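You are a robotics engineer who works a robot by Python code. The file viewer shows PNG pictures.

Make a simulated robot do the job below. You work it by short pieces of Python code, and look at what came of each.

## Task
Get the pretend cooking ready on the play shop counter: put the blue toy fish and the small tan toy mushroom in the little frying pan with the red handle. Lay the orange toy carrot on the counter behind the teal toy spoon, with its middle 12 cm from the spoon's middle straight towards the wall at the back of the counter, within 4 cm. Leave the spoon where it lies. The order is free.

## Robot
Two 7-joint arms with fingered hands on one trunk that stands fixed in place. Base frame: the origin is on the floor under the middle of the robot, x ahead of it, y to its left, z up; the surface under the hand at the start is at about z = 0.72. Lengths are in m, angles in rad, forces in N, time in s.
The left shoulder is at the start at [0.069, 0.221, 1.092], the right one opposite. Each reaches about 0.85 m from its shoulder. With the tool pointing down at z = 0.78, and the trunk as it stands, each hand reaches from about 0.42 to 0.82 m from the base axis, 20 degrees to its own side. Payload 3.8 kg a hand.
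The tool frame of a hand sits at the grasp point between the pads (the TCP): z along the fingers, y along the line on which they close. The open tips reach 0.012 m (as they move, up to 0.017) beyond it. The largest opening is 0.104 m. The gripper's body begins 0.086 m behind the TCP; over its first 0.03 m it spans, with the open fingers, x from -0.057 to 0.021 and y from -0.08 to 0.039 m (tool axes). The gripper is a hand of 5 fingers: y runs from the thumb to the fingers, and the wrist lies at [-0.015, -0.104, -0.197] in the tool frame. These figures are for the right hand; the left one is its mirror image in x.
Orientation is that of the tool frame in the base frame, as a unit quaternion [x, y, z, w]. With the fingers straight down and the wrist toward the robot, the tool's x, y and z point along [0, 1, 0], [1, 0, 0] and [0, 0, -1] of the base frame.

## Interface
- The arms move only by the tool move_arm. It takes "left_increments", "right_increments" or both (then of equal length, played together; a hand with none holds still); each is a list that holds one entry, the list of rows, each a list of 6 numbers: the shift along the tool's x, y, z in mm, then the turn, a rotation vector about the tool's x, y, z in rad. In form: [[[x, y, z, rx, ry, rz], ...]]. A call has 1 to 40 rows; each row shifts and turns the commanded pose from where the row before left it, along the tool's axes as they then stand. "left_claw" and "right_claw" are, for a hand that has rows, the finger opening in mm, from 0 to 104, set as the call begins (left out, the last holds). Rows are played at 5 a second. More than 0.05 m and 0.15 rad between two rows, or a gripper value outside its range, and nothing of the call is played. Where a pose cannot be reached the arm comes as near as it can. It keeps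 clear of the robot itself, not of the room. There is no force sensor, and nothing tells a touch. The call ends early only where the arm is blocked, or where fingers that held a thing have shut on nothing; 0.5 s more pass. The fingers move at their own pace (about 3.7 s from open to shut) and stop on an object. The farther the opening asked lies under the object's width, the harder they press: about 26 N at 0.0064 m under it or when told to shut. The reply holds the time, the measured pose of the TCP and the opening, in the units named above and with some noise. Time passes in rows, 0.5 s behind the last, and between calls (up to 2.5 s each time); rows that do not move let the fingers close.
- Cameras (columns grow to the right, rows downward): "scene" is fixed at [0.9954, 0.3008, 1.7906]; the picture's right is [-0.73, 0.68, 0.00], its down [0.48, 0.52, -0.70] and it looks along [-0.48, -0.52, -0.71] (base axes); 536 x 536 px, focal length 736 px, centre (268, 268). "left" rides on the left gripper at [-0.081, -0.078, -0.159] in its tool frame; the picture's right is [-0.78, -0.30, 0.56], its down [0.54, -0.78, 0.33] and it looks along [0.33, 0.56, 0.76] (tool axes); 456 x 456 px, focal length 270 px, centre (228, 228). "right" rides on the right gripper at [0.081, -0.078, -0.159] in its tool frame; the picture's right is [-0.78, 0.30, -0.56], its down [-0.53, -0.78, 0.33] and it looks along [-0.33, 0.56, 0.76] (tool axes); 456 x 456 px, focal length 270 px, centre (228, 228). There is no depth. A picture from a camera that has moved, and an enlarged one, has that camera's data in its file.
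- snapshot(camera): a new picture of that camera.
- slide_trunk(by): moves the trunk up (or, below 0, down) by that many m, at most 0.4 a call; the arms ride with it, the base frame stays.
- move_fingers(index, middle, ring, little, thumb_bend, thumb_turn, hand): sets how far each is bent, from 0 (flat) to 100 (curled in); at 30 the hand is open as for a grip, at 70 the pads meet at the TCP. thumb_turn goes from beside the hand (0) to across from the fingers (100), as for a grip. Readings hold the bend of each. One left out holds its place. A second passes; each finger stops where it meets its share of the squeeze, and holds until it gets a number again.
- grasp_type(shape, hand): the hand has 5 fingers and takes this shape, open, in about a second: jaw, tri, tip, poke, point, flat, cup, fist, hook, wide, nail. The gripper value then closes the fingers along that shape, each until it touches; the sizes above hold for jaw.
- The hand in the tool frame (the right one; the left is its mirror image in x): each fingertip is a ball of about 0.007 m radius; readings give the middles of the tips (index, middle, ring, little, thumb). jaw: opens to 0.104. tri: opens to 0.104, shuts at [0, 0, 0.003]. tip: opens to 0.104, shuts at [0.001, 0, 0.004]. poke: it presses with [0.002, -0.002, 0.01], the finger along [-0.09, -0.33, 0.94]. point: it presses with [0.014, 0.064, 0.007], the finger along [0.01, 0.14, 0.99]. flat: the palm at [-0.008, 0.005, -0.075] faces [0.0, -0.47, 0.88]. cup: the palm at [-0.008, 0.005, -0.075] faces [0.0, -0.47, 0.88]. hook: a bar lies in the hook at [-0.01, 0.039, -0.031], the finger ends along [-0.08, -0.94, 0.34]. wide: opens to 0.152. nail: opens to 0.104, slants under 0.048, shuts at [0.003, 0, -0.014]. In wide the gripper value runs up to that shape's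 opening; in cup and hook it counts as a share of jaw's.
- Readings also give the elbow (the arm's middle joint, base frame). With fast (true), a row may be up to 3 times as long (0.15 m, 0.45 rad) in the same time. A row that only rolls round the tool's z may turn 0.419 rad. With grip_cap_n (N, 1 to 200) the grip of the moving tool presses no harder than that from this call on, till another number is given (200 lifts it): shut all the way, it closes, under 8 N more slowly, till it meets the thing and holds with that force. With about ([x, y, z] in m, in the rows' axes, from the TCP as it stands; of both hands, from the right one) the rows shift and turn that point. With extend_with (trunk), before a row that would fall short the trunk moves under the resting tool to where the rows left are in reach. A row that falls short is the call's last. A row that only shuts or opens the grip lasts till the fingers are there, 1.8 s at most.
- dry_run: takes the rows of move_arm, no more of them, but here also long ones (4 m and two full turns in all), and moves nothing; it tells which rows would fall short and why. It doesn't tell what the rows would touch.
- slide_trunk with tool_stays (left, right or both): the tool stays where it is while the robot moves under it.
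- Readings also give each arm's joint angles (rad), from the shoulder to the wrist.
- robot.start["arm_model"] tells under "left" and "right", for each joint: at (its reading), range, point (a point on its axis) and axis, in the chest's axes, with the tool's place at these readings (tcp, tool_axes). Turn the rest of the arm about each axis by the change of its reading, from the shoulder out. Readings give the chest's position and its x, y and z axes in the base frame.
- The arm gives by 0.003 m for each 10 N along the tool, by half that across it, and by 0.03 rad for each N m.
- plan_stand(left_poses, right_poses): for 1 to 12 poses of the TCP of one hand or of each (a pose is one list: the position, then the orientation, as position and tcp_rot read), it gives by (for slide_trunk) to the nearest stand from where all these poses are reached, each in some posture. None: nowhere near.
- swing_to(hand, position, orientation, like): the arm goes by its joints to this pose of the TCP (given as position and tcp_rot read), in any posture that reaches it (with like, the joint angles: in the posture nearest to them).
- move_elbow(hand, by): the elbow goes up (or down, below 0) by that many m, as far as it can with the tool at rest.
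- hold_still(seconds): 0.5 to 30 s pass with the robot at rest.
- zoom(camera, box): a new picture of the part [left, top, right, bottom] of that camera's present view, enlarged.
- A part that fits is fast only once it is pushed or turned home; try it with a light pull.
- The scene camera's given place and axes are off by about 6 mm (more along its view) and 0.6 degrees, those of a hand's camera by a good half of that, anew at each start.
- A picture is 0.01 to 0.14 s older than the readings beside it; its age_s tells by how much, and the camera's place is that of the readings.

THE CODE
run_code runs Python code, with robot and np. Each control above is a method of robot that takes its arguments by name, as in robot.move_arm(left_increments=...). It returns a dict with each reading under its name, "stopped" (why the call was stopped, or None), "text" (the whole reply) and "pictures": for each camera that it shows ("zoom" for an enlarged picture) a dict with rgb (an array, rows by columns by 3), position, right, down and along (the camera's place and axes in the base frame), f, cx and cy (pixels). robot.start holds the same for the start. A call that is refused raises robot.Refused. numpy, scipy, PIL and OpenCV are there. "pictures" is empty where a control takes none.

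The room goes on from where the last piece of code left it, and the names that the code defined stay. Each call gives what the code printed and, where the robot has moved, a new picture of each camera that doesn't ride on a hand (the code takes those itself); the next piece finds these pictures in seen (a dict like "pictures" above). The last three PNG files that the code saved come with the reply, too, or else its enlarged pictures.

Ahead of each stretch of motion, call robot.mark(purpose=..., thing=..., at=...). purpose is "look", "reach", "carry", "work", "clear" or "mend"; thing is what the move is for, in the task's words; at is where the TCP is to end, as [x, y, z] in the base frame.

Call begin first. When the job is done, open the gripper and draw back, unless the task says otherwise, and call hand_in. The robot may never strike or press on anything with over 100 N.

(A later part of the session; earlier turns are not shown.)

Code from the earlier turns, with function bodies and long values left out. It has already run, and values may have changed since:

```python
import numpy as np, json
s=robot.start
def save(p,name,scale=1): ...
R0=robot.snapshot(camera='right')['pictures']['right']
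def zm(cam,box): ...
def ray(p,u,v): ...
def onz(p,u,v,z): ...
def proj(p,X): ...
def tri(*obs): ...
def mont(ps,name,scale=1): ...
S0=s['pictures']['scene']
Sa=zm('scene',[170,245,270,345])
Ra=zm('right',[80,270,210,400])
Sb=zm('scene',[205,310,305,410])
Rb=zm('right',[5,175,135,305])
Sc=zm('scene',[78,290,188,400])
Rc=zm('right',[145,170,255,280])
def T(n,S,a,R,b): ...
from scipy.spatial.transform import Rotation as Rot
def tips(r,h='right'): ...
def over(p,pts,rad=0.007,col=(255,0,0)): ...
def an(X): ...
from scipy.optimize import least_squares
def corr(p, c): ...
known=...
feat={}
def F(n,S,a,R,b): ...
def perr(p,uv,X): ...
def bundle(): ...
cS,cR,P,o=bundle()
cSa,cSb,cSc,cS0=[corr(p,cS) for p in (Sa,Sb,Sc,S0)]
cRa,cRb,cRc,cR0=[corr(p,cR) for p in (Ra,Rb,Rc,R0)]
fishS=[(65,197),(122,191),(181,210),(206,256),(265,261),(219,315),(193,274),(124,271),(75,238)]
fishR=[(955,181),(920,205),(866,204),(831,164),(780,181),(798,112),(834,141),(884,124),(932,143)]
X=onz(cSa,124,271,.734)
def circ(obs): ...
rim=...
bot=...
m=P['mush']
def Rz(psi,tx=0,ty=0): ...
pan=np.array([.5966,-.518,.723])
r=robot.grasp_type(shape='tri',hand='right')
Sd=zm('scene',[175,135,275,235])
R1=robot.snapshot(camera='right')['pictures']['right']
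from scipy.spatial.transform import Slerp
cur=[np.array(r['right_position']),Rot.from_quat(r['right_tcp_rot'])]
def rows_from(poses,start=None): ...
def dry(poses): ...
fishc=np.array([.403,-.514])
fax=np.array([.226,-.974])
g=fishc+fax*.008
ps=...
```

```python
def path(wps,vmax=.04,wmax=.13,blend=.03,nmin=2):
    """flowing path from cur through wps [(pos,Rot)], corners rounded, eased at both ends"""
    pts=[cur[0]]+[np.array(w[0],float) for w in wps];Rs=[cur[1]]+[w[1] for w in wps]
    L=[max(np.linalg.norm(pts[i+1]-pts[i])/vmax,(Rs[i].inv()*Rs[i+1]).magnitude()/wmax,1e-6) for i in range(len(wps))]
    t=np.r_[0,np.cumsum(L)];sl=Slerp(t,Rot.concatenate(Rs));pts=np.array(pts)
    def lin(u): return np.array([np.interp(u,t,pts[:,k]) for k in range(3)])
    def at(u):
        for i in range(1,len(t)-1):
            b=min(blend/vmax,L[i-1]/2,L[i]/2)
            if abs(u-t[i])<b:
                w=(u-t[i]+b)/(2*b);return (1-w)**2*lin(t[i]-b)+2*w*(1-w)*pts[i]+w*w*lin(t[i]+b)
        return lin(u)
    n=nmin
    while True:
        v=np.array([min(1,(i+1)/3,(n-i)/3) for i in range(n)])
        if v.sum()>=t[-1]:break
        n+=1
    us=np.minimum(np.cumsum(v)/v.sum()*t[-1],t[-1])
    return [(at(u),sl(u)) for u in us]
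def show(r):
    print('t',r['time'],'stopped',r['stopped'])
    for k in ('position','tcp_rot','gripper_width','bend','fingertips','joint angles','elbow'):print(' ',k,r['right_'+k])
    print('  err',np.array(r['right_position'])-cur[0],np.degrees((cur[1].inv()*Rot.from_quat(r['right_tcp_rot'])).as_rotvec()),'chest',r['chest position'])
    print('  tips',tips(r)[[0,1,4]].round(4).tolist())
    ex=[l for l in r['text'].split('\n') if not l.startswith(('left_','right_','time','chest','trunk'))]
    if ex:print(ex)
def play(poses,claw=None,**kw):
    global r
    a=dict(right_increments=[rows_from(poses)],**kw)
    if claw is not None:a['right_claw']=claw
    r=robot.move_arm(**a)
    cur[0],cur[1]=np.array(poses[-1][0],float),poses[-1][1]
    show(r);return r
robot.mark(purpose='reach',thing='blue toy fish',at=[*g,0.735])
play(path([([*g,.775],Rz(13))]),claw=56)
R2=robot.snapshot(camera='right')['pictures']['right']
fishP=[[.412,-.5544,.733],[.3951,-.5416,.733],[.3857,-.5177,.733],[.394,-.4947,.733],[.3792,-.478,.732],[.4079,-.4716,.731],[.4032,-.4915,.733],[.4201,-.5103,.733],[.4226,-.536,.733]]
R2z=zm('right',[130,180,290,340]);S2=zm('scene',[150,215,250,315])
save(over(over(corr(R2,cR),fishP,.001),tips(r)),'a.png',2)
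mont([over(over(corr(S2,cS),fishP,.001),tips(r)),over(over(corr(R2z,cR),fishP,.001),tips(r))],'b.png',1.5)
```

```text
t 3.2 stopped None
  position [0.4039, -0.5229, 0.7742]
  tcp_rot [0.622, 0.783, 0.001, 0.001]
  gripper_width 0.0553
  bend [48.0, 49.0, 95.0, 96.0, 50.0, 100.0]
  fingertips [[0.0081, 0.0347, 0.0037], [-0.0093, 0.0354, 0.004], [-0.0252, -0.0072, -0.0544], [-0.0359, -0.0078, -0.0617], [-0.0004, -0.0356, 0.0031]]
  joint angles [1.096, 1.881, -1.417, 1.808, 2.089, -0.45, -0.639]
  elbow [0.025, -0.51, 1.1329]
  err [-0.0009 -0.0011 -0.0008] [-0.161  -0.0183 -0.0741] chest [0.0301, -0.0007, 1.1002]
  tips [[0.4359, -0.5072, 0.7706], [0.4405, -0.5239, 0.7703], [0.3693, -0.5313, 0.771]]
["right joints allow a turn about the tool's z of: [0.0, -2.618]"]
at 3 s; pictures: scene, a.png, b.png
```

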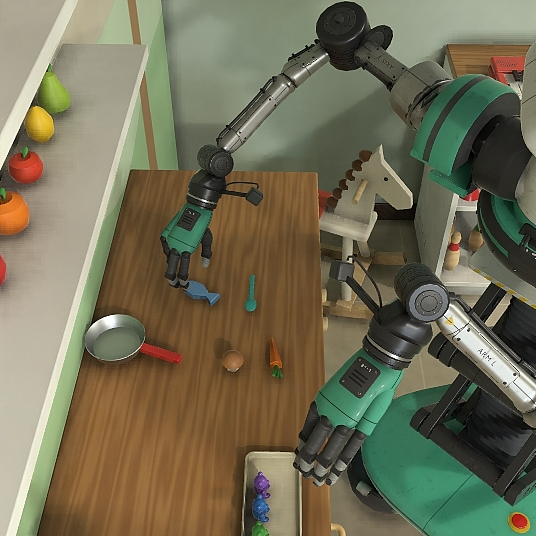

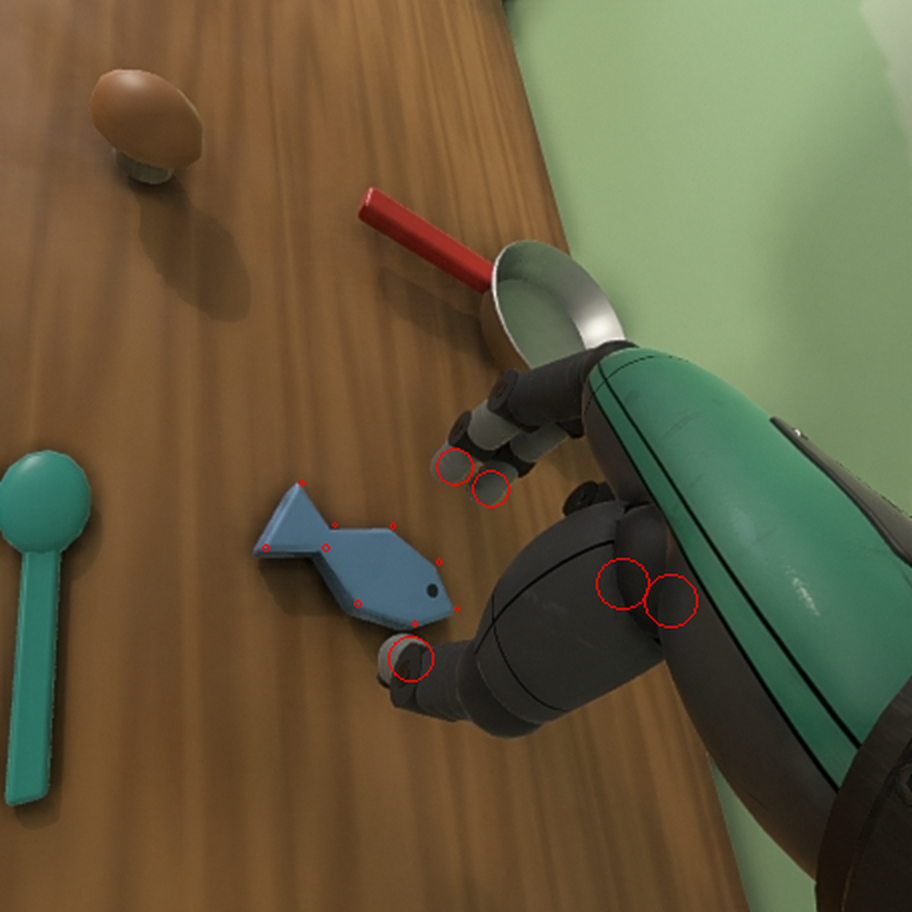

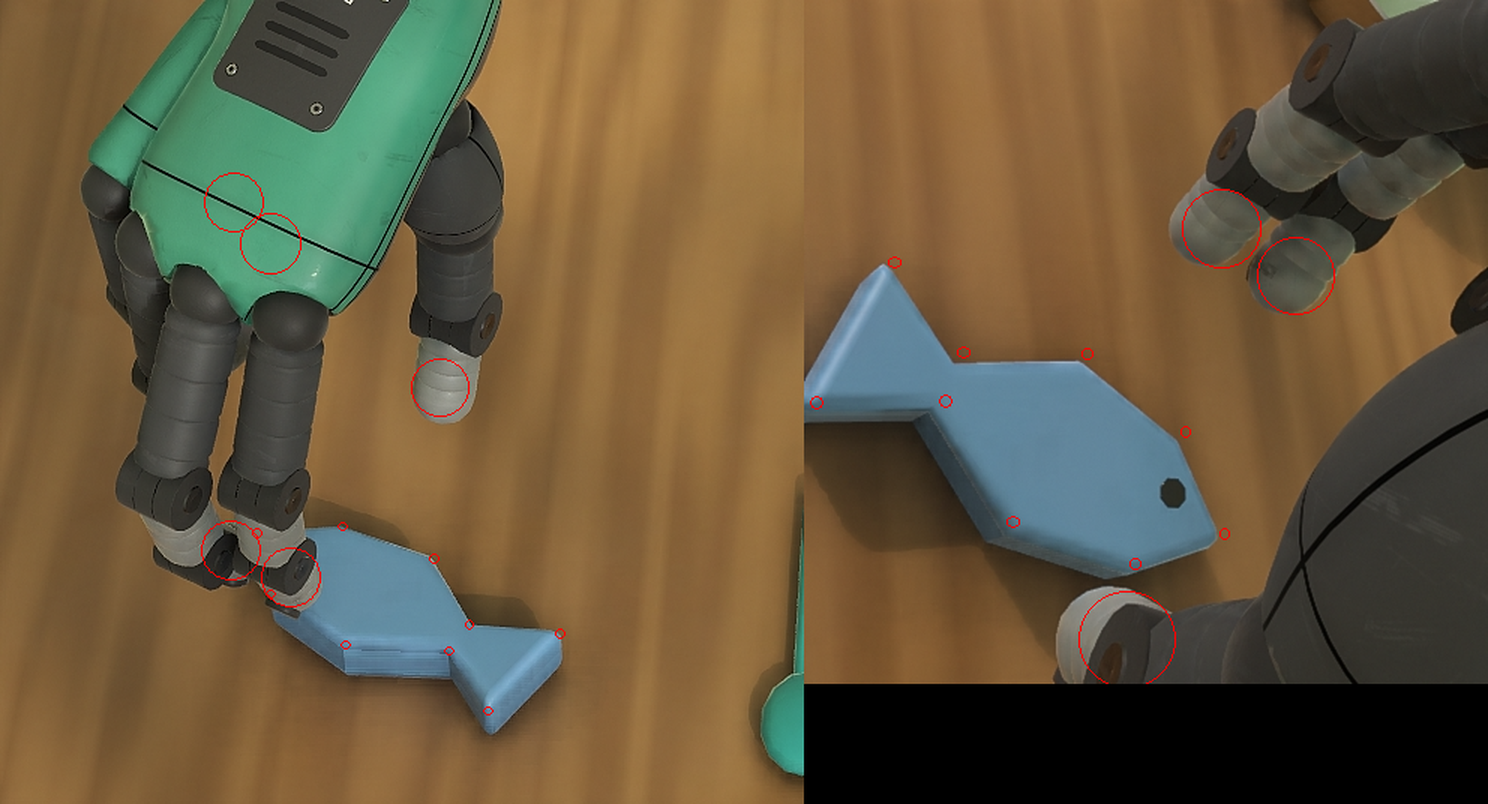

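```python
t2=tips(r)
known+= [('R',R2z,((1210-804)/1.5,226/1.5),t2[0]),('R',R2z,((1288-804)/1.5,275/1.5),t2[1]),('R',R2z,((1108-804)/1.5,637/1.5),t2[4]),('S',S2,(443/1.5,392/1.5),t2[4])]
feat['eye'].append(('R',R2z,((1172.5-804)/1.5,493/1.5)))
feat['mush'].append(('R',R2,(147/2,119/2)))
feat['handle end'].append(('R',R2,(368/2,202/2)))
feat['spoon end'].append(('R',R2,(26/2,802/2)))
feat['spoon bowl'].append(('R',R2,(44/2,502/2)))
feat['fw']=[('S',Sa,(124,271)),('R',Ra,(884-536,124)),('R',R2z,((1080-804)/1.5,361/1.5))]
feat['fn']=[('S',Sa,(193,274)),('R',Ra,(834-536,141)),('R',R2z,((954-804)/1.5,362/1.5))]
feat['fn2']=[('S',Sa,(206,256)),('R',Ra,(831-536,164)),('R',R2z,((932-804)/1.5,410/1.5))]
cS,cR,P,o=bundle();print(cS,cR,o.cost)
for n in P:print(n,P[n])
for z in (.718,.72,.722,.724):print(z,proj(corr(R2z,cR),[*P['fn2'][:2],z])*1.5+[804,0],proj(corr(S2,cS),[*P['fw'][:2],z])*1.5)
R2m=zm('right',[30,20,120,110]);R2p=zm('right',[225,105,325,205]);mont([R2m,R2p],'a.png',1.5)
# index knuckle discs
Rt=Rot.from_quat(r['right_tcp_rot'])
for a,b in [((295,497),(1316,62)),((296,570),(1228,145))]:
    X,e=tri((corr(S2,cS),a[0]/1.5,a[1]/1.5),(corr(R2z,cR),(b[0]-804)/1.5,b[1]/1.5));print('knuckle',Rt.inv().apply(X-r['right_position']),e)
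o_,d_=ray(corr(S2,cS),193/1.5,497/1.5);o_=Rt.inv().apply(o_-r['right_position']);d_=Rt.inv().apply(d_)
for x in (0,.003,.006):print('mid pip',o_+d_*(x-o_[0])/d_[0])
for psi in (-45,-75,-95):
    print(psi);dry([([*g,.735],Rz(13)),([*g,.78],Rz(13)),([*pan[:2],.79],Rz(psi)),([*pan[:2],.738],Rz(psi))])
```

```text
[-0.0002  0.0001  0.008   0.0073  0.0117  0.0063] [ 0.0052  0.0012  0.0086 -0.0068 -0.0057  0.0006] 11.33893372666563
eye [ 0.4109 -0.5412  0.734 ]
tail1 [ 0.3782 -0.4782  0.7313]
tail2 [ 0.4064 -0.4728  0.73  ]
spoon end [ 0.291  -0.4787  0.7232]
spoon bowl [ 0.3492 -0.4204  0.7242]
mush [ 0.4724 -0.333   0.7426]
carrot tip [ 0.378  -0.3322  0.7255]
carrot ridge [ 0.4201 -0.2789  0.7426]
leaf1 [ 0.4351 -0.2569  0.7324]
leaf2 [ 0.43   -0.2524  0.7289]
leaf3 [ 0.4402 -0.2614  0.736 ]
handle end [ 0.5382 -0.4013  0.7409]
fw [ 0.4189 -0.5111  0.7316]
fn [ 0.4018 -0.4925  0.7317]
fn2 [ 0.3925 -0.4954  0.732 ]
0.718 [906.7572 424.2126] [349.4044 684.9114]
0.72 [910.5128 422.2009] [348.85   679.3631]
0.722 [914.3229 420.16  ] [348.2946 673.8039]
0.724 [918.1887 418.0893] [347.738  668.2339]
knuckle [ 0.0194  0.042  -0.0363] [0.0004, 0.0004]
knuckle [ 0.0165  0.0409 -0.0093] [0.0005, 0.0005]
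mid pip [ 0.      0.0555 -0.0371]
mid pip [ 0.003   0.0587 -0.0415]
mid pip [ 0.006   0.0618 -0.0459]
-45
every row is in reach
right fingertips at the last pose, as now bent (base frame): [[0.627, -0.538, 0.733], [0.615, -0.55, 0.733], [0.574, -0.531, 0.792], [0.565, -0.538, 0.799], [0.571, -0.493, 0.734]]
-75
every row is in reach
right fingertips at the last pose, as now bent (base frame): [[0.613, -0.55, 0.733], [0.597, -0.555, 0.733], [0.57, -0.518, 0.792], [0.559, -0.52, 0.799], [0.587, -0.484, 0.734]]
-95
every row is in reach
right fingertips at the last pose, as now bent (base frame): [[0.601, -0.554, 0.733], [0.584, -0.553, 0.733], [0.572, -0.509, 0.792], [0.561, -0.507, 0.799], [0.599, -0.483, 0.734]]
at 3 s; pictures: scene, a.png
```

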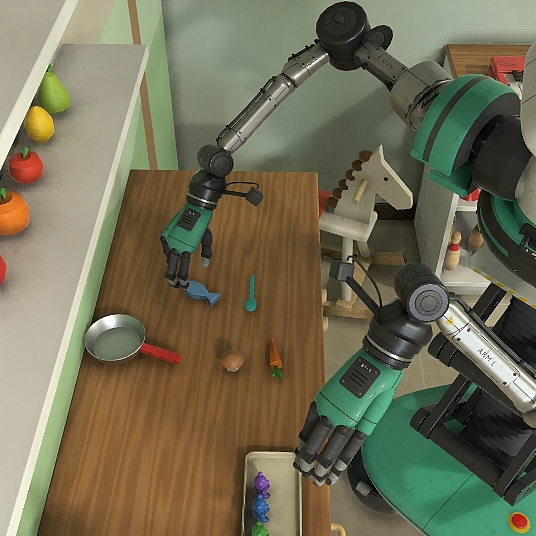

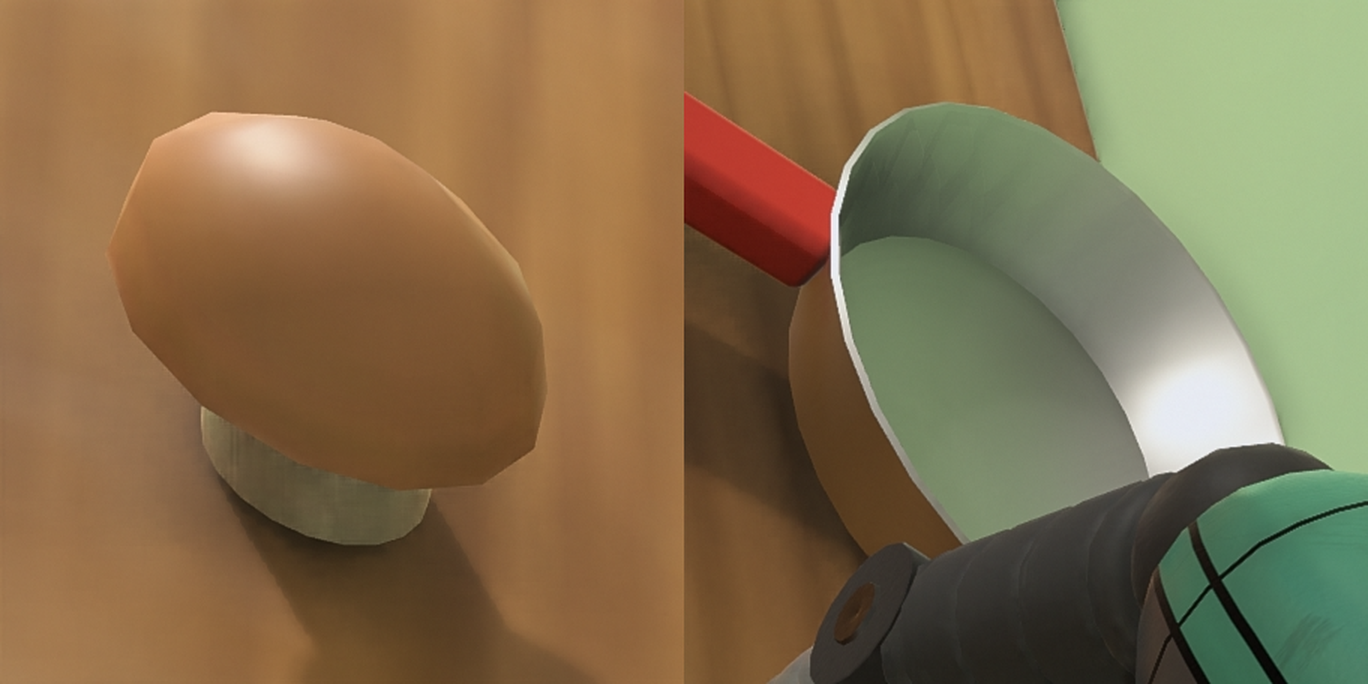

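```python
play(path([([*g,.7335],Rz(13))],vmax=.025))
play([(cur[0],cur[1])],claw=0,grip_cap_n=10)
R3z=zm('right',[130,180,290,340]);S3=zm('scene',[150,230,250,330])
mont([over(over(corr(S3,cS),[P['eye'],P['fw'],P['fn']],.001),tips(r)[[0,1,4]]),over(over(corr(R3z,cR),[P['eye'],P['fw'],P['fn']],.001),tips(r)[[0,1,4]])],'b.png',1.5)
```

```text
t 4.6 stopped None
  position [0.4046, -0.5216, 0.7316]
  tcp_rot [0.623, 0.782, 0.001, 0.001]
  gripper_width 0.0553
  bend [48.0, 49.0, 95.0, 96.0, 50.0, 100.0]
  fingertips [[0.0081, 0.0347, 0.0037], [-0.0093, 0.0354, 0.004], [-0.0252, -0.0072, -0.0544], [-0.0359, -0.0078, -0.0617], [-0.0004, -0.0356, 0.0031]]
  joint angles [1.091, 1.805, -1.501, 1.747, 2.136, -0.368, -0.719]
  elbow [0.0394, -0.511, 1.12]
  err [-0.0002  0.0002 -0.0019] [-0.161  -0.0183  0.0869] chest [0.0301, -0.0007, 1.1002]
  tips [[0.4366, -0.5059, 0.728], [0.4412, -0.5228, 0.7277], [0.37, -0.5299, 0.7284]]
["right joints allow a turn about the tool's z of: [0.0, -2.618]"]
t 6.9 stopped None
  position [0.4045, -0.5216, 0.7318]
  tcp_rot [0.623, 0.782, 0.001, 0.001]
  gripper_width 0.0286
  bend [59.0, 62.0, 98.0, 100.0, 57.0, 100.0]
  fingertips [[0.009, 0.021, 0.0049], [-0.0094, 0.0179, 0.0043], [-0.0255, -0.0076, -0.0596], [-0.0359, -0.0076, -0.0668], [0.0004, -0.0244, 0.0033]]
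  joint angles [1.091, 1.805, -1.501, 1.747, 2.136, -0.368, -0.717]
  elbow [0.0394, -0.511, 1.12]
  err [-0.0003  0.0002 -0.0017] [-0.161  -0.0183  0.0869] chest [0.0301, -0.0006, 1.1002]
  tips [[0.423, -0.5081, 0.727], [0.4241, -0.5268, 0.7276], [0.3806, -0.5267, 0.7284]]
["right joints allow a turn about the tool's z of: [0.0, -2.618]"]
at 7 s; pictures: scene, b.png
```

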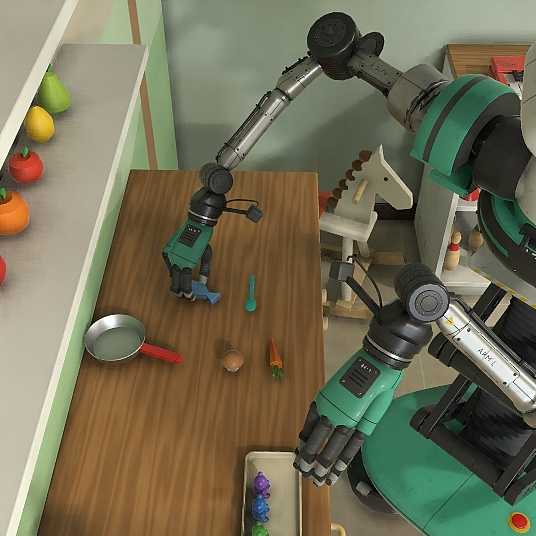

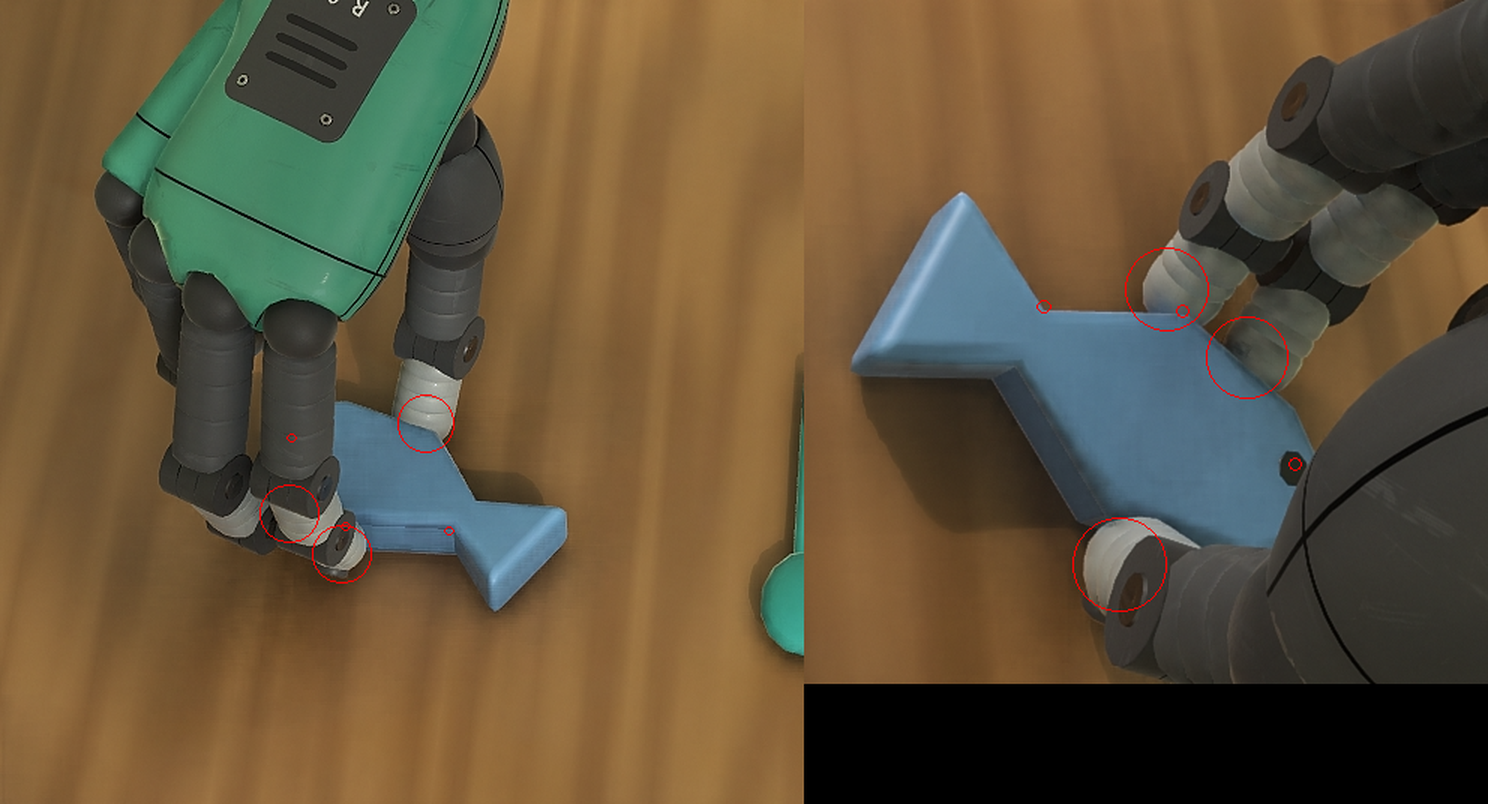

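```python
def tool(X,rr=None):
    rr=rr or r;return Rot.from_quat(rr['right_tcp_rot']).inv().apply(np.array(X)-rr['right_position'])
cS3,cR3=corr(S3,cS),corr(R3z,cR)
for a,b in [((323,487),(1295,100)),((342,545),(1202,197))]:
    X,e=tri((cS3,a[0]/1.5,a[1]/1.5),(cR3,(b[0]-804)/1.5,b[1]/1.5));print('knuckle',tool(X),e)
o_,d_=ray(cS3,234/1.5,486/1.5);a_=tool(o_);d_=tool(o_+d_)-a_
for x in (-.003,0,.003):print('mid pip',a_+d_*(x-a_[0])/d_[0])
o_,d_=ray(corr(seen['scene'],cS),254,214);a_=tool(o_);d_=tool(o_+d_)-a_;print('cam',a_+d_*(-.17-a_[2])/d_[2])
ft={n:tool(onz(cR3,(u-804)/1.5,v/1.5,.7315)) for n,(u,v) in dict(t1=(962,192),t2=(853,358),n1=(1039,312),n2=(1018,364),w1=(1186,312),m1=(1295,405),eye=(1293,468)).items()}
for n in ft:print(n,ft[n])
cSc,cRc,cR2p=corr(Sc,cS),corr(Rc,cR),corr(R2p,cR)
rim=[(cSc,*q) for q in [(33,245),(60,175),(130,128),(200,118),(270,133),(318,175),(328,215),(300,283),(240,326),(160,343),(85,328),(45,290)]]+[(cRc,u-536,v) for u,v in [(747,190),(765,133),(822,107),(870,118),(944,240),(925,300),(865,326),(810,307),(765,255)]]+[(cR2p,(u-684)/1.5,v/1.5) for u,v in [(833,215),(846,166),(905,110),(990,107),(1087,152),(1178,236),(1253,365),(872,405),(840,310)]]
print('rim',circ(rim))
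bot=[(cSc,*q) for q in [(75,280),(100,222),(150,190),(205,181),(265,197),(303,250)]]+[(cRc,u-536,v) for u,v in [(805,148),(850,163),(885,200),(899,250),(885,297),(770,160)]]+[(cR2p,(u-684)/1.5,v/1.5) for u,v in [(895,236),(965,252),(1050,308),(1115,390),(1145,455)]]
print('bottom',circ(bot))
print('wall',an(onz(cR2p,(1058-684)/1.5,0,.72)),an(onz(cR2p,(1099-684)/1.5,158/1.5,.72)),an(onz(cSc,104,0,.72)),an(onz(cSc,0,405,.72)))
M=s['arm_model']['right']
def fk(q,rr=None):
    rr=rr or r;R=np.eye(3);t=np.zeros(3);pts=[]
    for i in range(7):
        p=np.array(M['point'][i]);pts.append(R@p+t)
        Ri=Rot.from_rotvec(np.array(M['axis'][i])*(q[i]-M['at'][i])).as_matrix()
        t=t+R@(p-Ri@p);R=R@Ri
    C=np.array(rr['chest axes']).T;c=np.array(rr['chest position'])
    return C@(R@M['tcp']+t)+c,Rot.from_matrix(C@R@np.array(M['tool_axes']).T),np.array(pts)@C.T+c
print(fk(r['right_joint angles'])[0],fk(r['right_joint angles'])[1].as_quat())
lo,hi=np.array(M['range']).T
def ik(p,Q,q0):
    def res(q):
        a,b,_=fk(q);return np.r_[(a-p)*100,(b*Q.inv()).as_rotvec()*30,(q-q0)*.3]
    o=least_squares(res,np.clip(q0,lo+1e-3,hi-1e-3),bounds=(lo,hi));return o.x,np.abs(o.fun[:6]).max()
q=np.array(r['right_joint angles'])
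for p,Q in path([([*g,.79],Rz(13)),([*pan[:2],.785],Rz(-80))]):
    q,e=ik(p,Q,q);print(q.round(2),round(e,3),an(fk(q)[2][5]).round(3))
```

```text
knuckle [ 0.0182  0.0354 -0.0367] [0.0001, 0.0001]
knuckle [ 0.0164  0.0295 -0.0109] [0.0005, 0.0005]
mid pip [-0.003   0.0432 -0.0316]
mid pip [ 0.      0.0464 -0.0362]
mid pip [ 0.003   0.0496 -0.0407]
cam [ 0.0817 -0.0879 -0.17  ]
t1 [0.0481 0.0133 0.0003]
t2 [ 0.0503 -0.0175  0.0002]
n1 [0.0291 0.0028 0.0003]
n2 [ 0.0287 -0.0062  0.0003]
w1 [0.0063 0.0166 0.0003]
m1 [-0.0189  0.0127  0.0003]
eye [-0.022   0.0024  0.0003]
rim (array([ 0.5948, -0.519 ,  0.7443,  0.0548]), np.float64(0.0023266450234200667))
bottom (array([ 0.595 , -0.5193,  0.7206,  0.0433]), np.float64(0.0007965416283310725))
wall [0.1751 0.8426 0.72  ] [0.1333 0.8422 0.72  ] [-0.0856  0.8467  0.72  ] [0.1191 0.8468 0.72  ]
[ 0.4053 -0.523   0.7337] [0.6236 0.7818 0.0014 0.0019]
[ 1.09  1.83 -1.47  1.77  2.11 -0.4  -0.68] 0.001 [-0.179  0.613  0.944]
[ 1.09  1.87 -1.41  1.81  2.08 -0.45 -0.63] 0.001 [-0.179  0.613  0.969]
[ 1.04  1.89 -1.33  1.84  1.96 -0.45 -0.42] 0.003 [-0.169  0.612  0.987]
[ 0.98  1.87 -1.26  1.85  1.7  -0.43 -0.05] 0.005 [-0.151  0.611  0.987]
[ 0.98  1.82 -1.23  1.86  1.42 -0.47  0.32] 0.005 [-0.132  0.611  0.986]
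[ 1.    1.77 -1.21  1.86  1.21 -0.56  0.61] 0.003 [-0.111  0.612  0.986]
[ 1.02  1.71 -1.19  1.84  1.06 -0.67  0.83] 0.002 [-0.089  0.614  0.985]
[ 1.04  1.64 -1.17  1.82  0.96 -0.79  1.  ] 0.001 [-0.066  0.618  0.985]
[ 1.06  1.56 -1.15  1.78  0.89 -0.91  1.14] 0.001 [-0.042  0.624  0.985]
[ 1.08  1.47 -1.14  1.73  0.84 -1.04  1.25] 0.001 [-0.018  0.631  0.984]
[ 1.11  1.38 -1.13  1.66  0.79 -1.16  1.34] 0.001 [0.006 0.64  0.984]
[ 1.15  1.29 -1.12  1.58  0.76 -1.27  1.43] 0.001 [0.031 0.651 0.983]
[ 1.19  1.19 -1.12  1.48  0.72 -1.36  1.5 ] 0.001 [0.056 0.664 0.983]
[ 1.23  1.09 -1.12  1.36  0.69 -1.45  1.56] 0.001 [0.08  0.678 0.983]
[ 1.26  1.02 -1.12  1.26  0.67 -1.5   1.6 ] 0.001 [0.095 0.688 0.982]
[ 1.27  0.98 -1.12  1.21  0.66 -1.52  1.62] 0.0 [0.103 0.694 0.982]
at 7 s; pictures: none, as the robot has not moved
```

```python
pan=np.array([.595,-.519,.7225])
Qf=Rz(-80);tf=pan-Qf.apply([.0097,-.0015-.002,0])
robot.mark(purpose='carry',thing='blue toy fish',at=[float(tf[0]),float(tf[1]),0.736])
pp=path([([*g,.76],Rz(13)),([g[0]+.02,g[1],.795],Rz(3)),([*tf[:2],.79],Qf),([*tf[:2],.772],Qf)],vmax=.03,blend=.02)
print(len(pp));dry(pp)
play(pp)
R4=robot.snapshot(camera='right')['pictures']['right']
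R4z=zm('right',[110,190,310,390]);S4=zm('scene',[65,270,185,390])
def ring(c,rad,z,n=24):return [[c[0]+rad*np.cos(a),c[1]+rad*np.sin(a),z] for a in np.linspace(0,2*np.pi,n,endpoint=False)]
pr=ring(pan,.055,.7455)+ring(pan,.0433,.722)
mont([over(corr(S4,cS),pr,.0005),over(corr(R4z,cR),pr,.0005)],'b.png',1.5);save(R4,'a.png',2)
```

```text
16
every row is in reach
right fingertips at the last pose, as now bent (base frame): [[0.598, -0.543, 0.768], [0.58, -0.544, 0.768], [0.56, -0.522, 0.832], [0.549, -0.523, 0.839], [0.581, -0.5, 0.769]]
t 10.6 stopped None
  position [0.5861, -0.5244, 0.7718]
  tcp_rot [0.996, 0.09, -0.003, 0.0]
  gripper_width 0.0266
  bend [60.0, 62.0, 100.0, 100.0, 58.0, 100.0]
  fingertips [[0.0081, 0.0201, 0.0041], [-0.0088, 0.0174, 0.0045], [-0.0246, -0.0035, -0.0654], [-0.0374, -0.0056, -0.0714], [0.0004, -0.0244, 0.0033]]
  joint angles [1.127, 0.974, -0.935, 1.243, 0.572, -1.527, 1.581]
  elbow [0.224, -0.4487, 0.9928]
  err [ 0.     -0.0003 -0.0002] [ 0.03   -0.3424 -0.3266] chest [0.0301, -0.0007, 1.1002]
  tips [[0.5976, -0.5427, 0.7676], [0.5805, -0.5431, 0.7673], [0.5821, -0.5003, 0.7685]]
["right joints allow a turn about the tool's z of: [0.698, -2.269]"]
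at 11 s; pictures: scene, b.png, a.png
```

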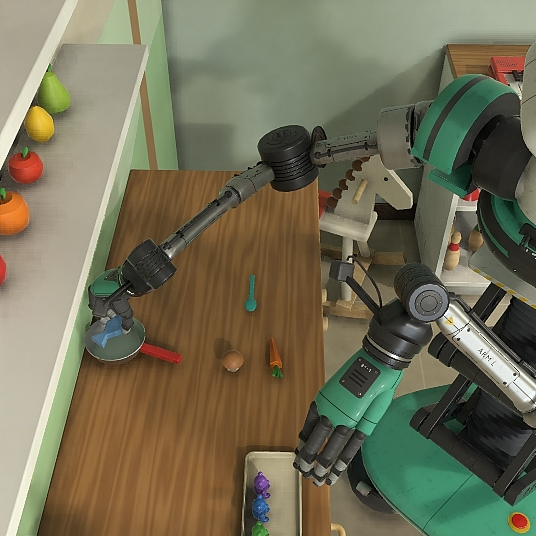

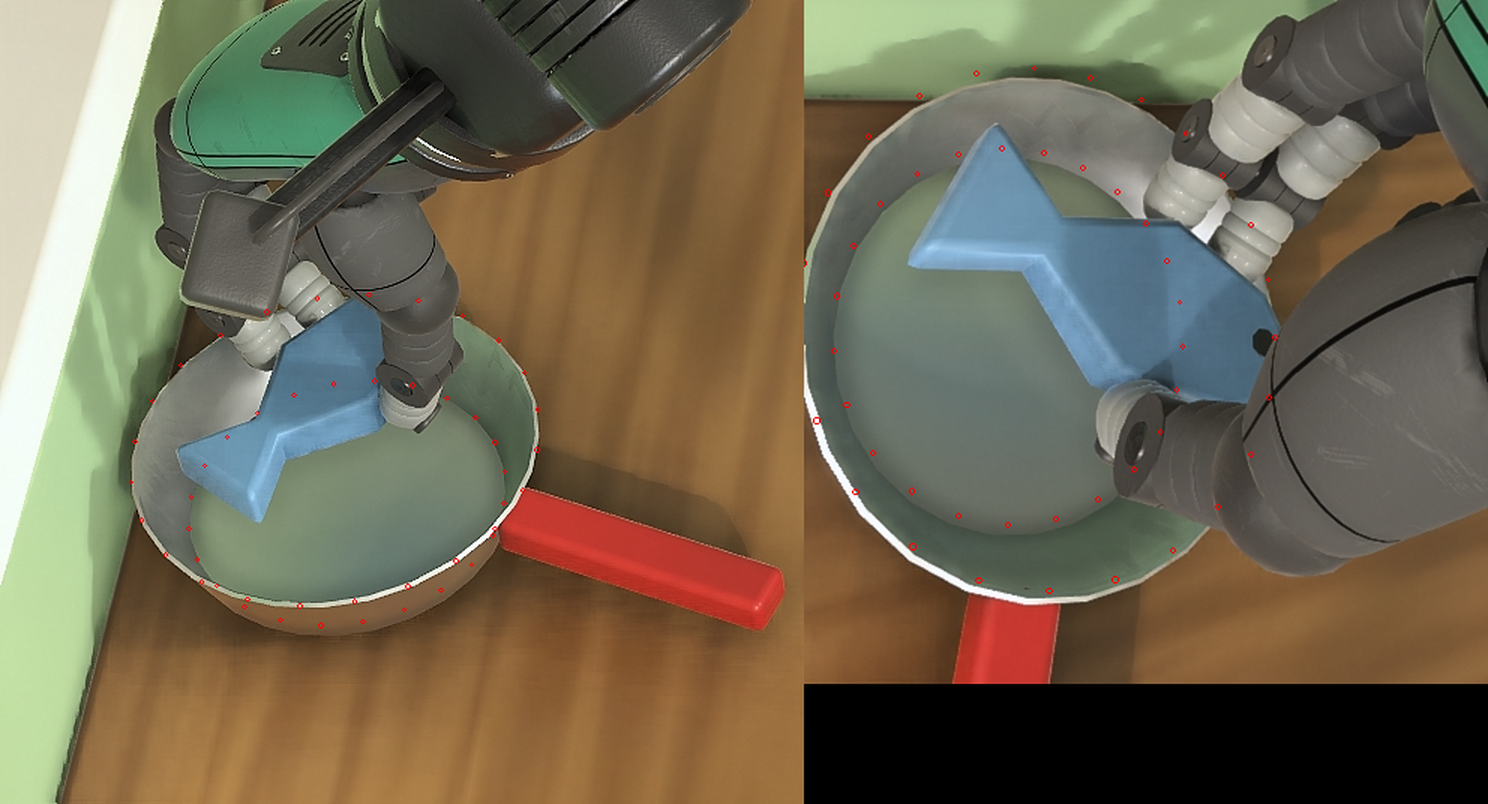

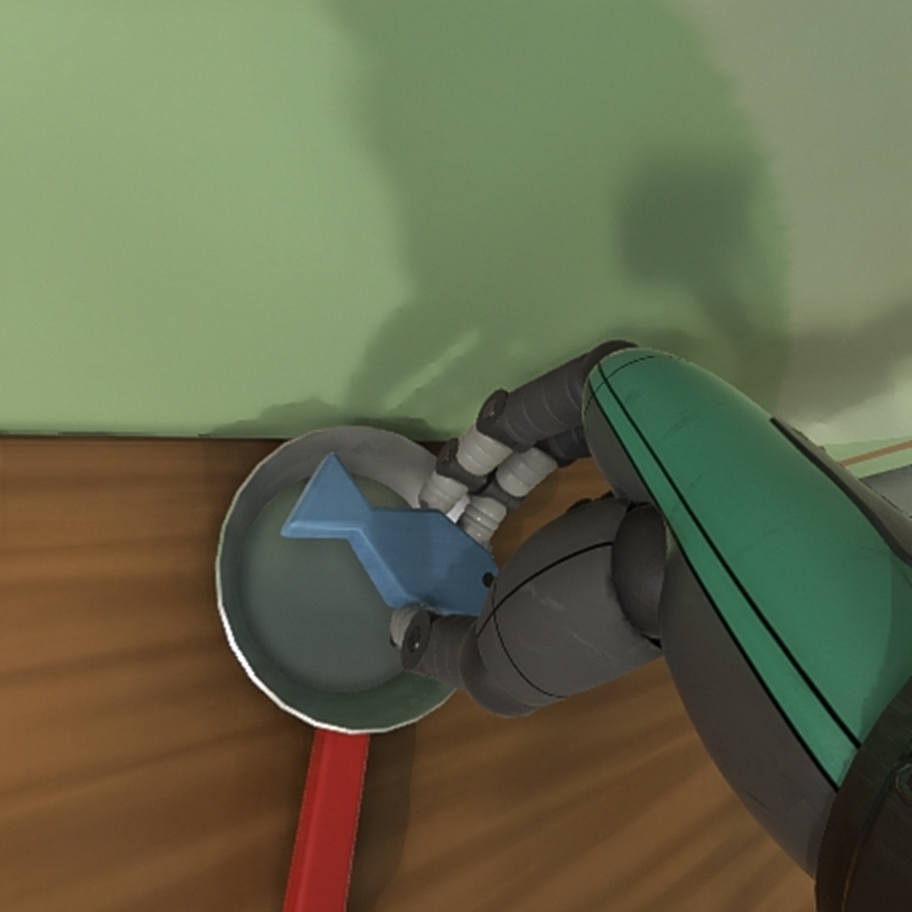

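```python
cR4=corr(R4z,cR)
def circz(p,uvs,z):
    X=np.array([onz(p,u,v,z)[:2] for u,v in uvs]);o=least_squares(lambda x:np.linalg.norm(X-x[:2],axis=1)-x[2],[*X.mean(0),.05]);return o.x
U=lambda l:[((u-804)/1.5,v/1.5) for u,v in l]
c1=circz(cR4,U([(1030,79),(930,96),(860,158),(812,245),(806,380),(860,505),(965,587),(1060,601),(1135,580),(1200,530),(1140,110)]),.7455)
c2=circz(cR4,U([(835,340),(850,265),(890,200),(945,167),(860,435),(925,510),(1010,535),(1090,513),(1100,187)]),.722)
print(c1,c2)
zt=r['right_position'][2]-.0003
print({n:tool(onz(cR4,*U([uv])[0],zt)) for n,uv in dict(t1=(995,123),t2=(910,262),n1=(1062,218),eye=(1263,342)).items()})
panh=(c1[:2]+c2[:2])/2*.7+pan[:2]*.3
tf=np.r_[panh,0]-Qf.apply([.0097,-.0015-.002,0]);print(tf)
assert np.linalg.norm(tf[:2]-cur[0][:2])<.005
play(path([([*tf[:2],.7365],Qf)],vmax=.018))
R5z=zm('right',[110,150,310,350]);S5=zm('scene',[65,270,185,390])
mont([over(corr(S5,cS),pr,.0005),over(corr(R5z,cR),pr,.0005)],'b.png',1.5)
```

```text
[ 0.5941 -0.5172  0.0544] [ 0.5938 -0.5175  0.0432]
{'t1': array([0.0474, 0.0098, 0.    ]), 't2': array([ 0.0488, -0.0213,  0.    ]), 'n1': array([0.0278, 0.0002, 0.0001]), 'eye': array([-0.0228, -0.0003,  0.0004])}
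[ 0.5853 -0.523   0.    ]
t 11.8 stopped None
  position [0.586, -0.5223, 0.7402]
  tcp_rot [0.996, 0.09, 0.0, 0.001]
  gripper_width 0.0257
  bend [60.0, 62.0, 100.0, 100.0, 58.0, 100.0]
  fingertips [[0.0081, 0.0201, 0.0041], [-0.0088, 0.0174, 0.0045], [-0.0246, -0.0035, -0.0654], [-0.0374, -0.0056, -0.0714], [0.0004, -0.0244, 0.0033]]
  joint angles [1.11, 0.946, -0.986, 1.185, 0.567, -1.456, 1.618]
  elbow [0.2282, -0.4416, 0.9867]
  err [0.0007 0.0007 0.0037] [-0.1141 -0.01   -0.3266] chest [0.0295, 0.0015, 1.0991]
  tips [[0.5976, -0.5406, 0.7361], [0.5805, -0.541, 0.7357], [0.582, -0.4982, 0.7369]]
["right joints allow a turn about the tool's z of: [0.698, -2.094]"]
at 12 s; pictures: scene, b.png
```

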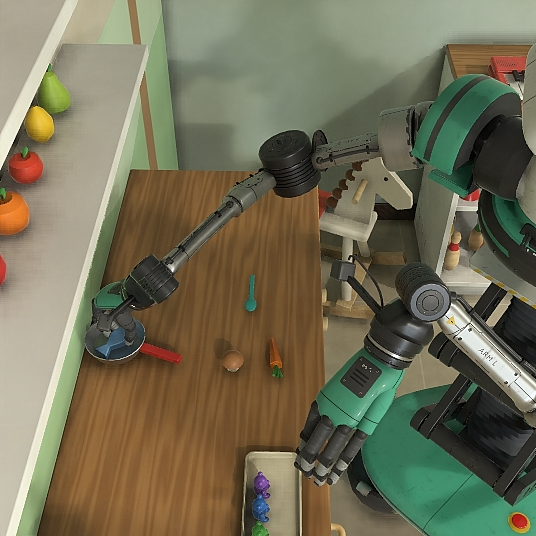

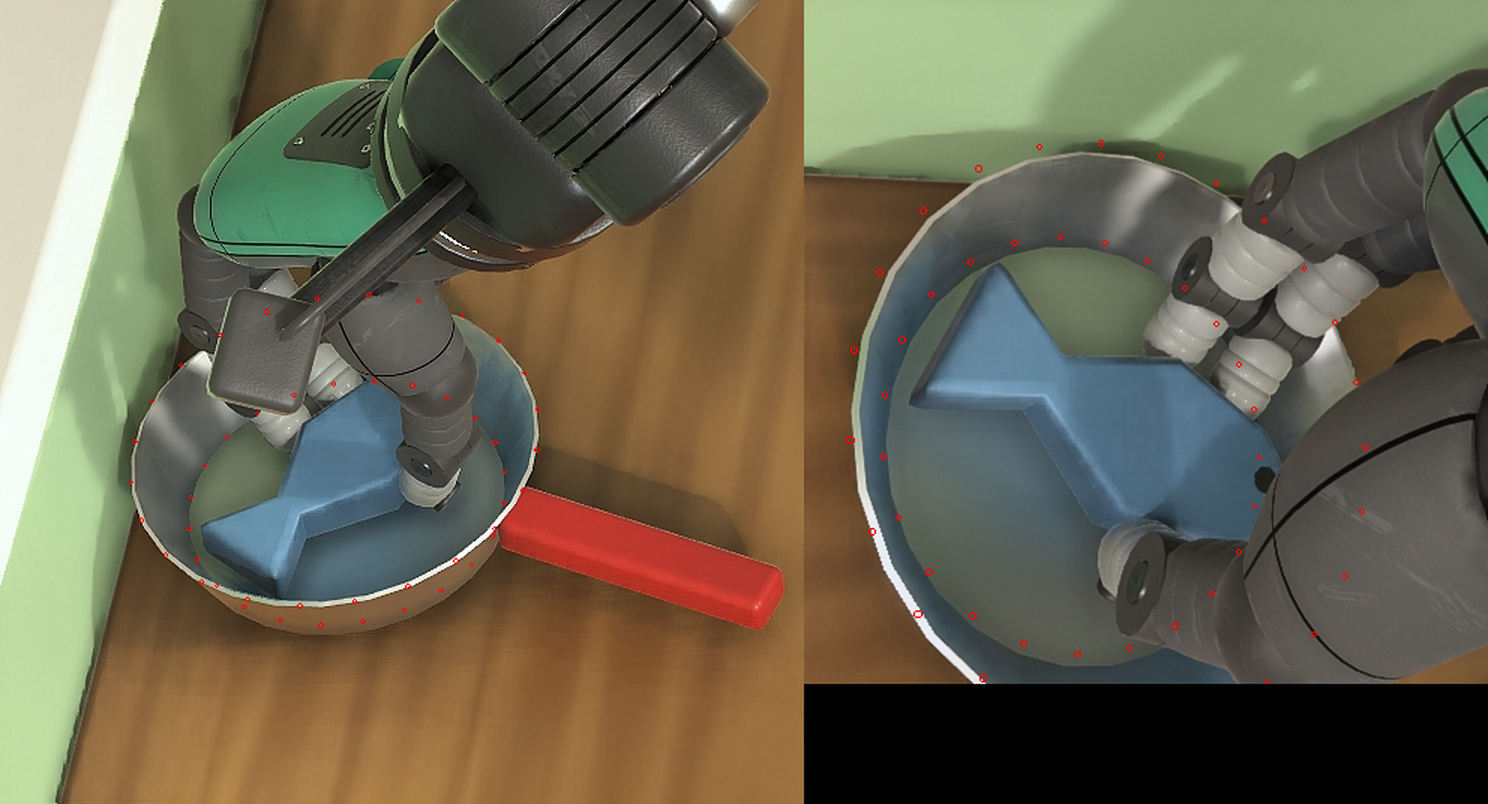

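```python
print(r['text'])
q=robot.snapshot(camera='right');print(q['text']);print({k:v for k,v in q.items() if k not in('pictures','text')})
R5=q['pictures']['right'];print(R5['position'],R5z['position'],R4['position'])
save(R5,'a.png',2);save(zm('scene',[230,60,536,366]),'b.png',1.5)
```

```text
time: 11.8
left_position: [0.581, -0.0079, 0.9866]
left_tcp_rot: [0.707, 0.708, 0.001, 0.0]
left_gripper_width: 0.1039
left_shape: jaw
left_bend: [30.0, 30.0, 30.0, 30.0, 30.0, 97.0]
left_fingertips: [[-0.0059, 0.0579, 0.0028], [0.0113, 0.0586, 0.0042], [0.0279, 0.0603, 0.0002], [0.0429, 0.0571, -0.0188], [0.0002, -0.0597, 0.002]]
left_joint angles: [1.337, 0.117, -0.773, 1.627, 0.435, -1.885, 0.826]
left_elbow: [0.3415, 0.2356, 0.9886]
right_position: [0.586, -0.5223, 0.7402]
right_tcp_rot: [0.996, 0.09, 0.0, 0.001]
right_gripper_width: 0.0257
right_shape: tri
right_bend: [60.0, 62.0, 100.0, 100.0, 58.0, 100.0]
right_fingertips: [[0.0081, 0.0201, 0.0041], [-0.0088, 0.0174, 0.0045], [-0.0246, -0.0035, -0.0654], [-0.0374, -0.0056, -0.0714], [0.0004, -0.0244, 0.0033]]
right_joint angles: [1.11, 0.946, -0.986, 1.185, 0.567, -1.456, 1.618]
right_elbow: [0.2282, -0.4416, 0.9867]
right joints allow a turn about the tool's z of: [0.698, -2.094]
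trunk travel left (down, up): [-0.176, 0.281]
chest position: [0.0295, 0.0015, 1.0991]
chest axes: [[0.9789, -0.0002, -0.2044], [0.0, 1.0, -0.0007], [0.2044, 0.0007, 0.9789]]
taken
{'stopped': None, 'taken': ''}
[ 0.6518 -0.4292  0.8986] [ 0.6518 -0.4292  0.8986] [ 0.6525 -0.4311  0.9298]
at 12 s; pictures: a.png, b.png
```

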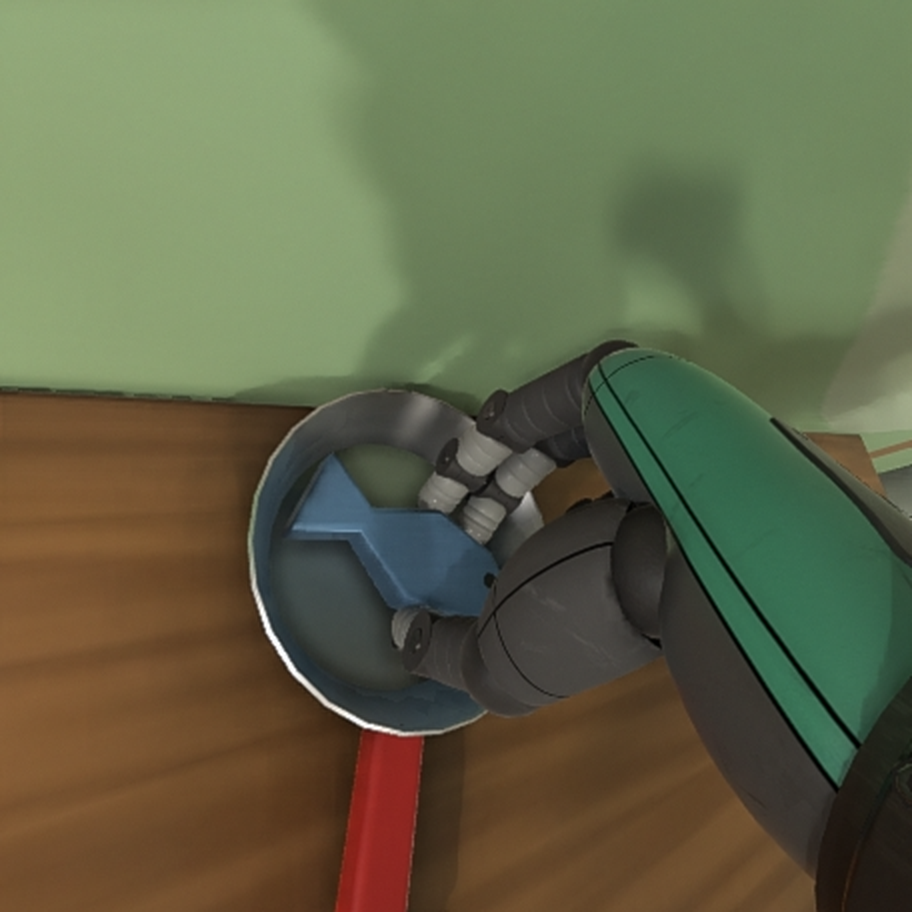

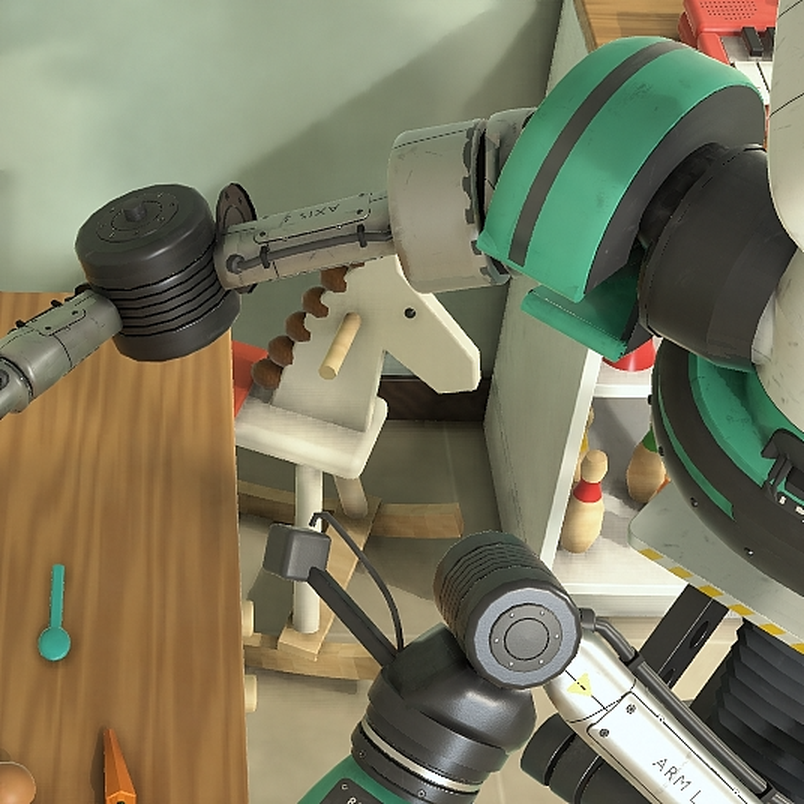

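```python
def TT(S,a,R,b): return tri((corr(S,cS),a[0]/1.5,a[1]/1.5),(corr(R,cR),(b[0]-804)/1.5,b[1]/1.5))
for n,a,b in [('t1',(203,526),(997,263)),('n1',(279,495),(1063,356)),('n2',(301,515),(1046,398)),('w1',(306,420),(1180,360))]:print(n,TT(S5,a,R5z,b))
for n,a,b in [('t1',(179,451),(995,123)),('n1',(255,419),(1062,218)),('n2',(277,438),(1043,259)),('w1',(283,345),(1180,222))]:print(n,TT(S4,a,R4z,b))
cS5,cR5=corr(S5,cS),corr(R5z,cR)
print(circ([(cSc,*q) for q in [(75,280),(100,222),(150,190),(205,181),(265,197),(303,250)]]+[(cR5,*uv) for uv in U([(1070,248),(1150,268),(940,295),(897,370),(888,450),(920,565),(990,637),(1090,666),(1150,655)])]))
```

```text
t1 (array([ 0.6341, -0.5259,  0.7375]), [0.0007, 0.0007])
n1 (array([ 0.6143, -0.5173,  0.7422]), [0.0008, 0.0008])
n2 (array([ 0.6119, -0.5108,  0.7378]), [0.0013, 0.0013])
w1 (array([ 0.5966, -0.5287,  0.7496]), [0.0005, 0.0005])
t1 (array([ 0.6346, -0.5282,  0.7676]), [0.0006, 0.0006])
n1 (array([ 0.6145, -0.5199,  0.7721]), [0.0011, 0.0011])
n2 (array([ 0.6129, -0.512 ,  0.7701]), [0.0015, 0.0015])
w1 (array([ 0.5953, -0.5342,  0.7754]), [0.0009, 0.0009])
(array([ 0.5958, -0.5152,  0.7276,  0.0418]), np.float64(0.001618182402310618))
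at 12 s; pictures: none, as the robot has not moved
```

```python
robot.mark(purpose='clear',thing='blue toy fish',at=[float(cur[0][0]),float(cur[0][1]+.003),0.79])
p1=cur[0]+Qf.apply([0,-.003,-.002])
play([(p1,Qf),(p1,Qf)],claw=38)
R6z=zm('right',[110,150,310,350]);S6=zm('scene',[65,270,185,390])
mont([over(corr(S6,cS),pr,.0005),over(corr(R6z,cR),pr,.0005)],'b.png',1.5)
```

```text
t 12.6 stopped None
  position [0.5857, -0.5202, 0.7374]
  tcp_rot [0.996, 0.091, -0.002, 0.001]
  gripper_width 0.0321
  bend [57.0, 60.0, 100.0, 100.0, 56.0, 100.0]
  fingertips [[0.0084, 0.0238, 0.0042], [-0.0086, 0.0201, 0.0041], [-0.0248, -0.0052, -0.0658], [-0.0374, -0.0056, -0.0714], [-0.0019, -0.0278, 0.0024]]
  joint angles [1.105, 0.949, -0.986, 1.199, 0.569, -1.463, 1.627]
  elbow [0.2286, -0.4462, 0.9846]
  err [ 0.0009 -0.0002 -0.0011] [-0.0942 -0.2383 -0.4407] chest [0.0309, -0.0007, 1.0995]
  tips [[0.5983, -0.5421, 0.7332], [0.5809, -0.5415, 0.7334], [0.5788, -0.4932, 0.735]]
["right joints allow a turn about the tool's z of: [0.698, -2.094]"]
at 13 s; pictures: scene, b.png
```

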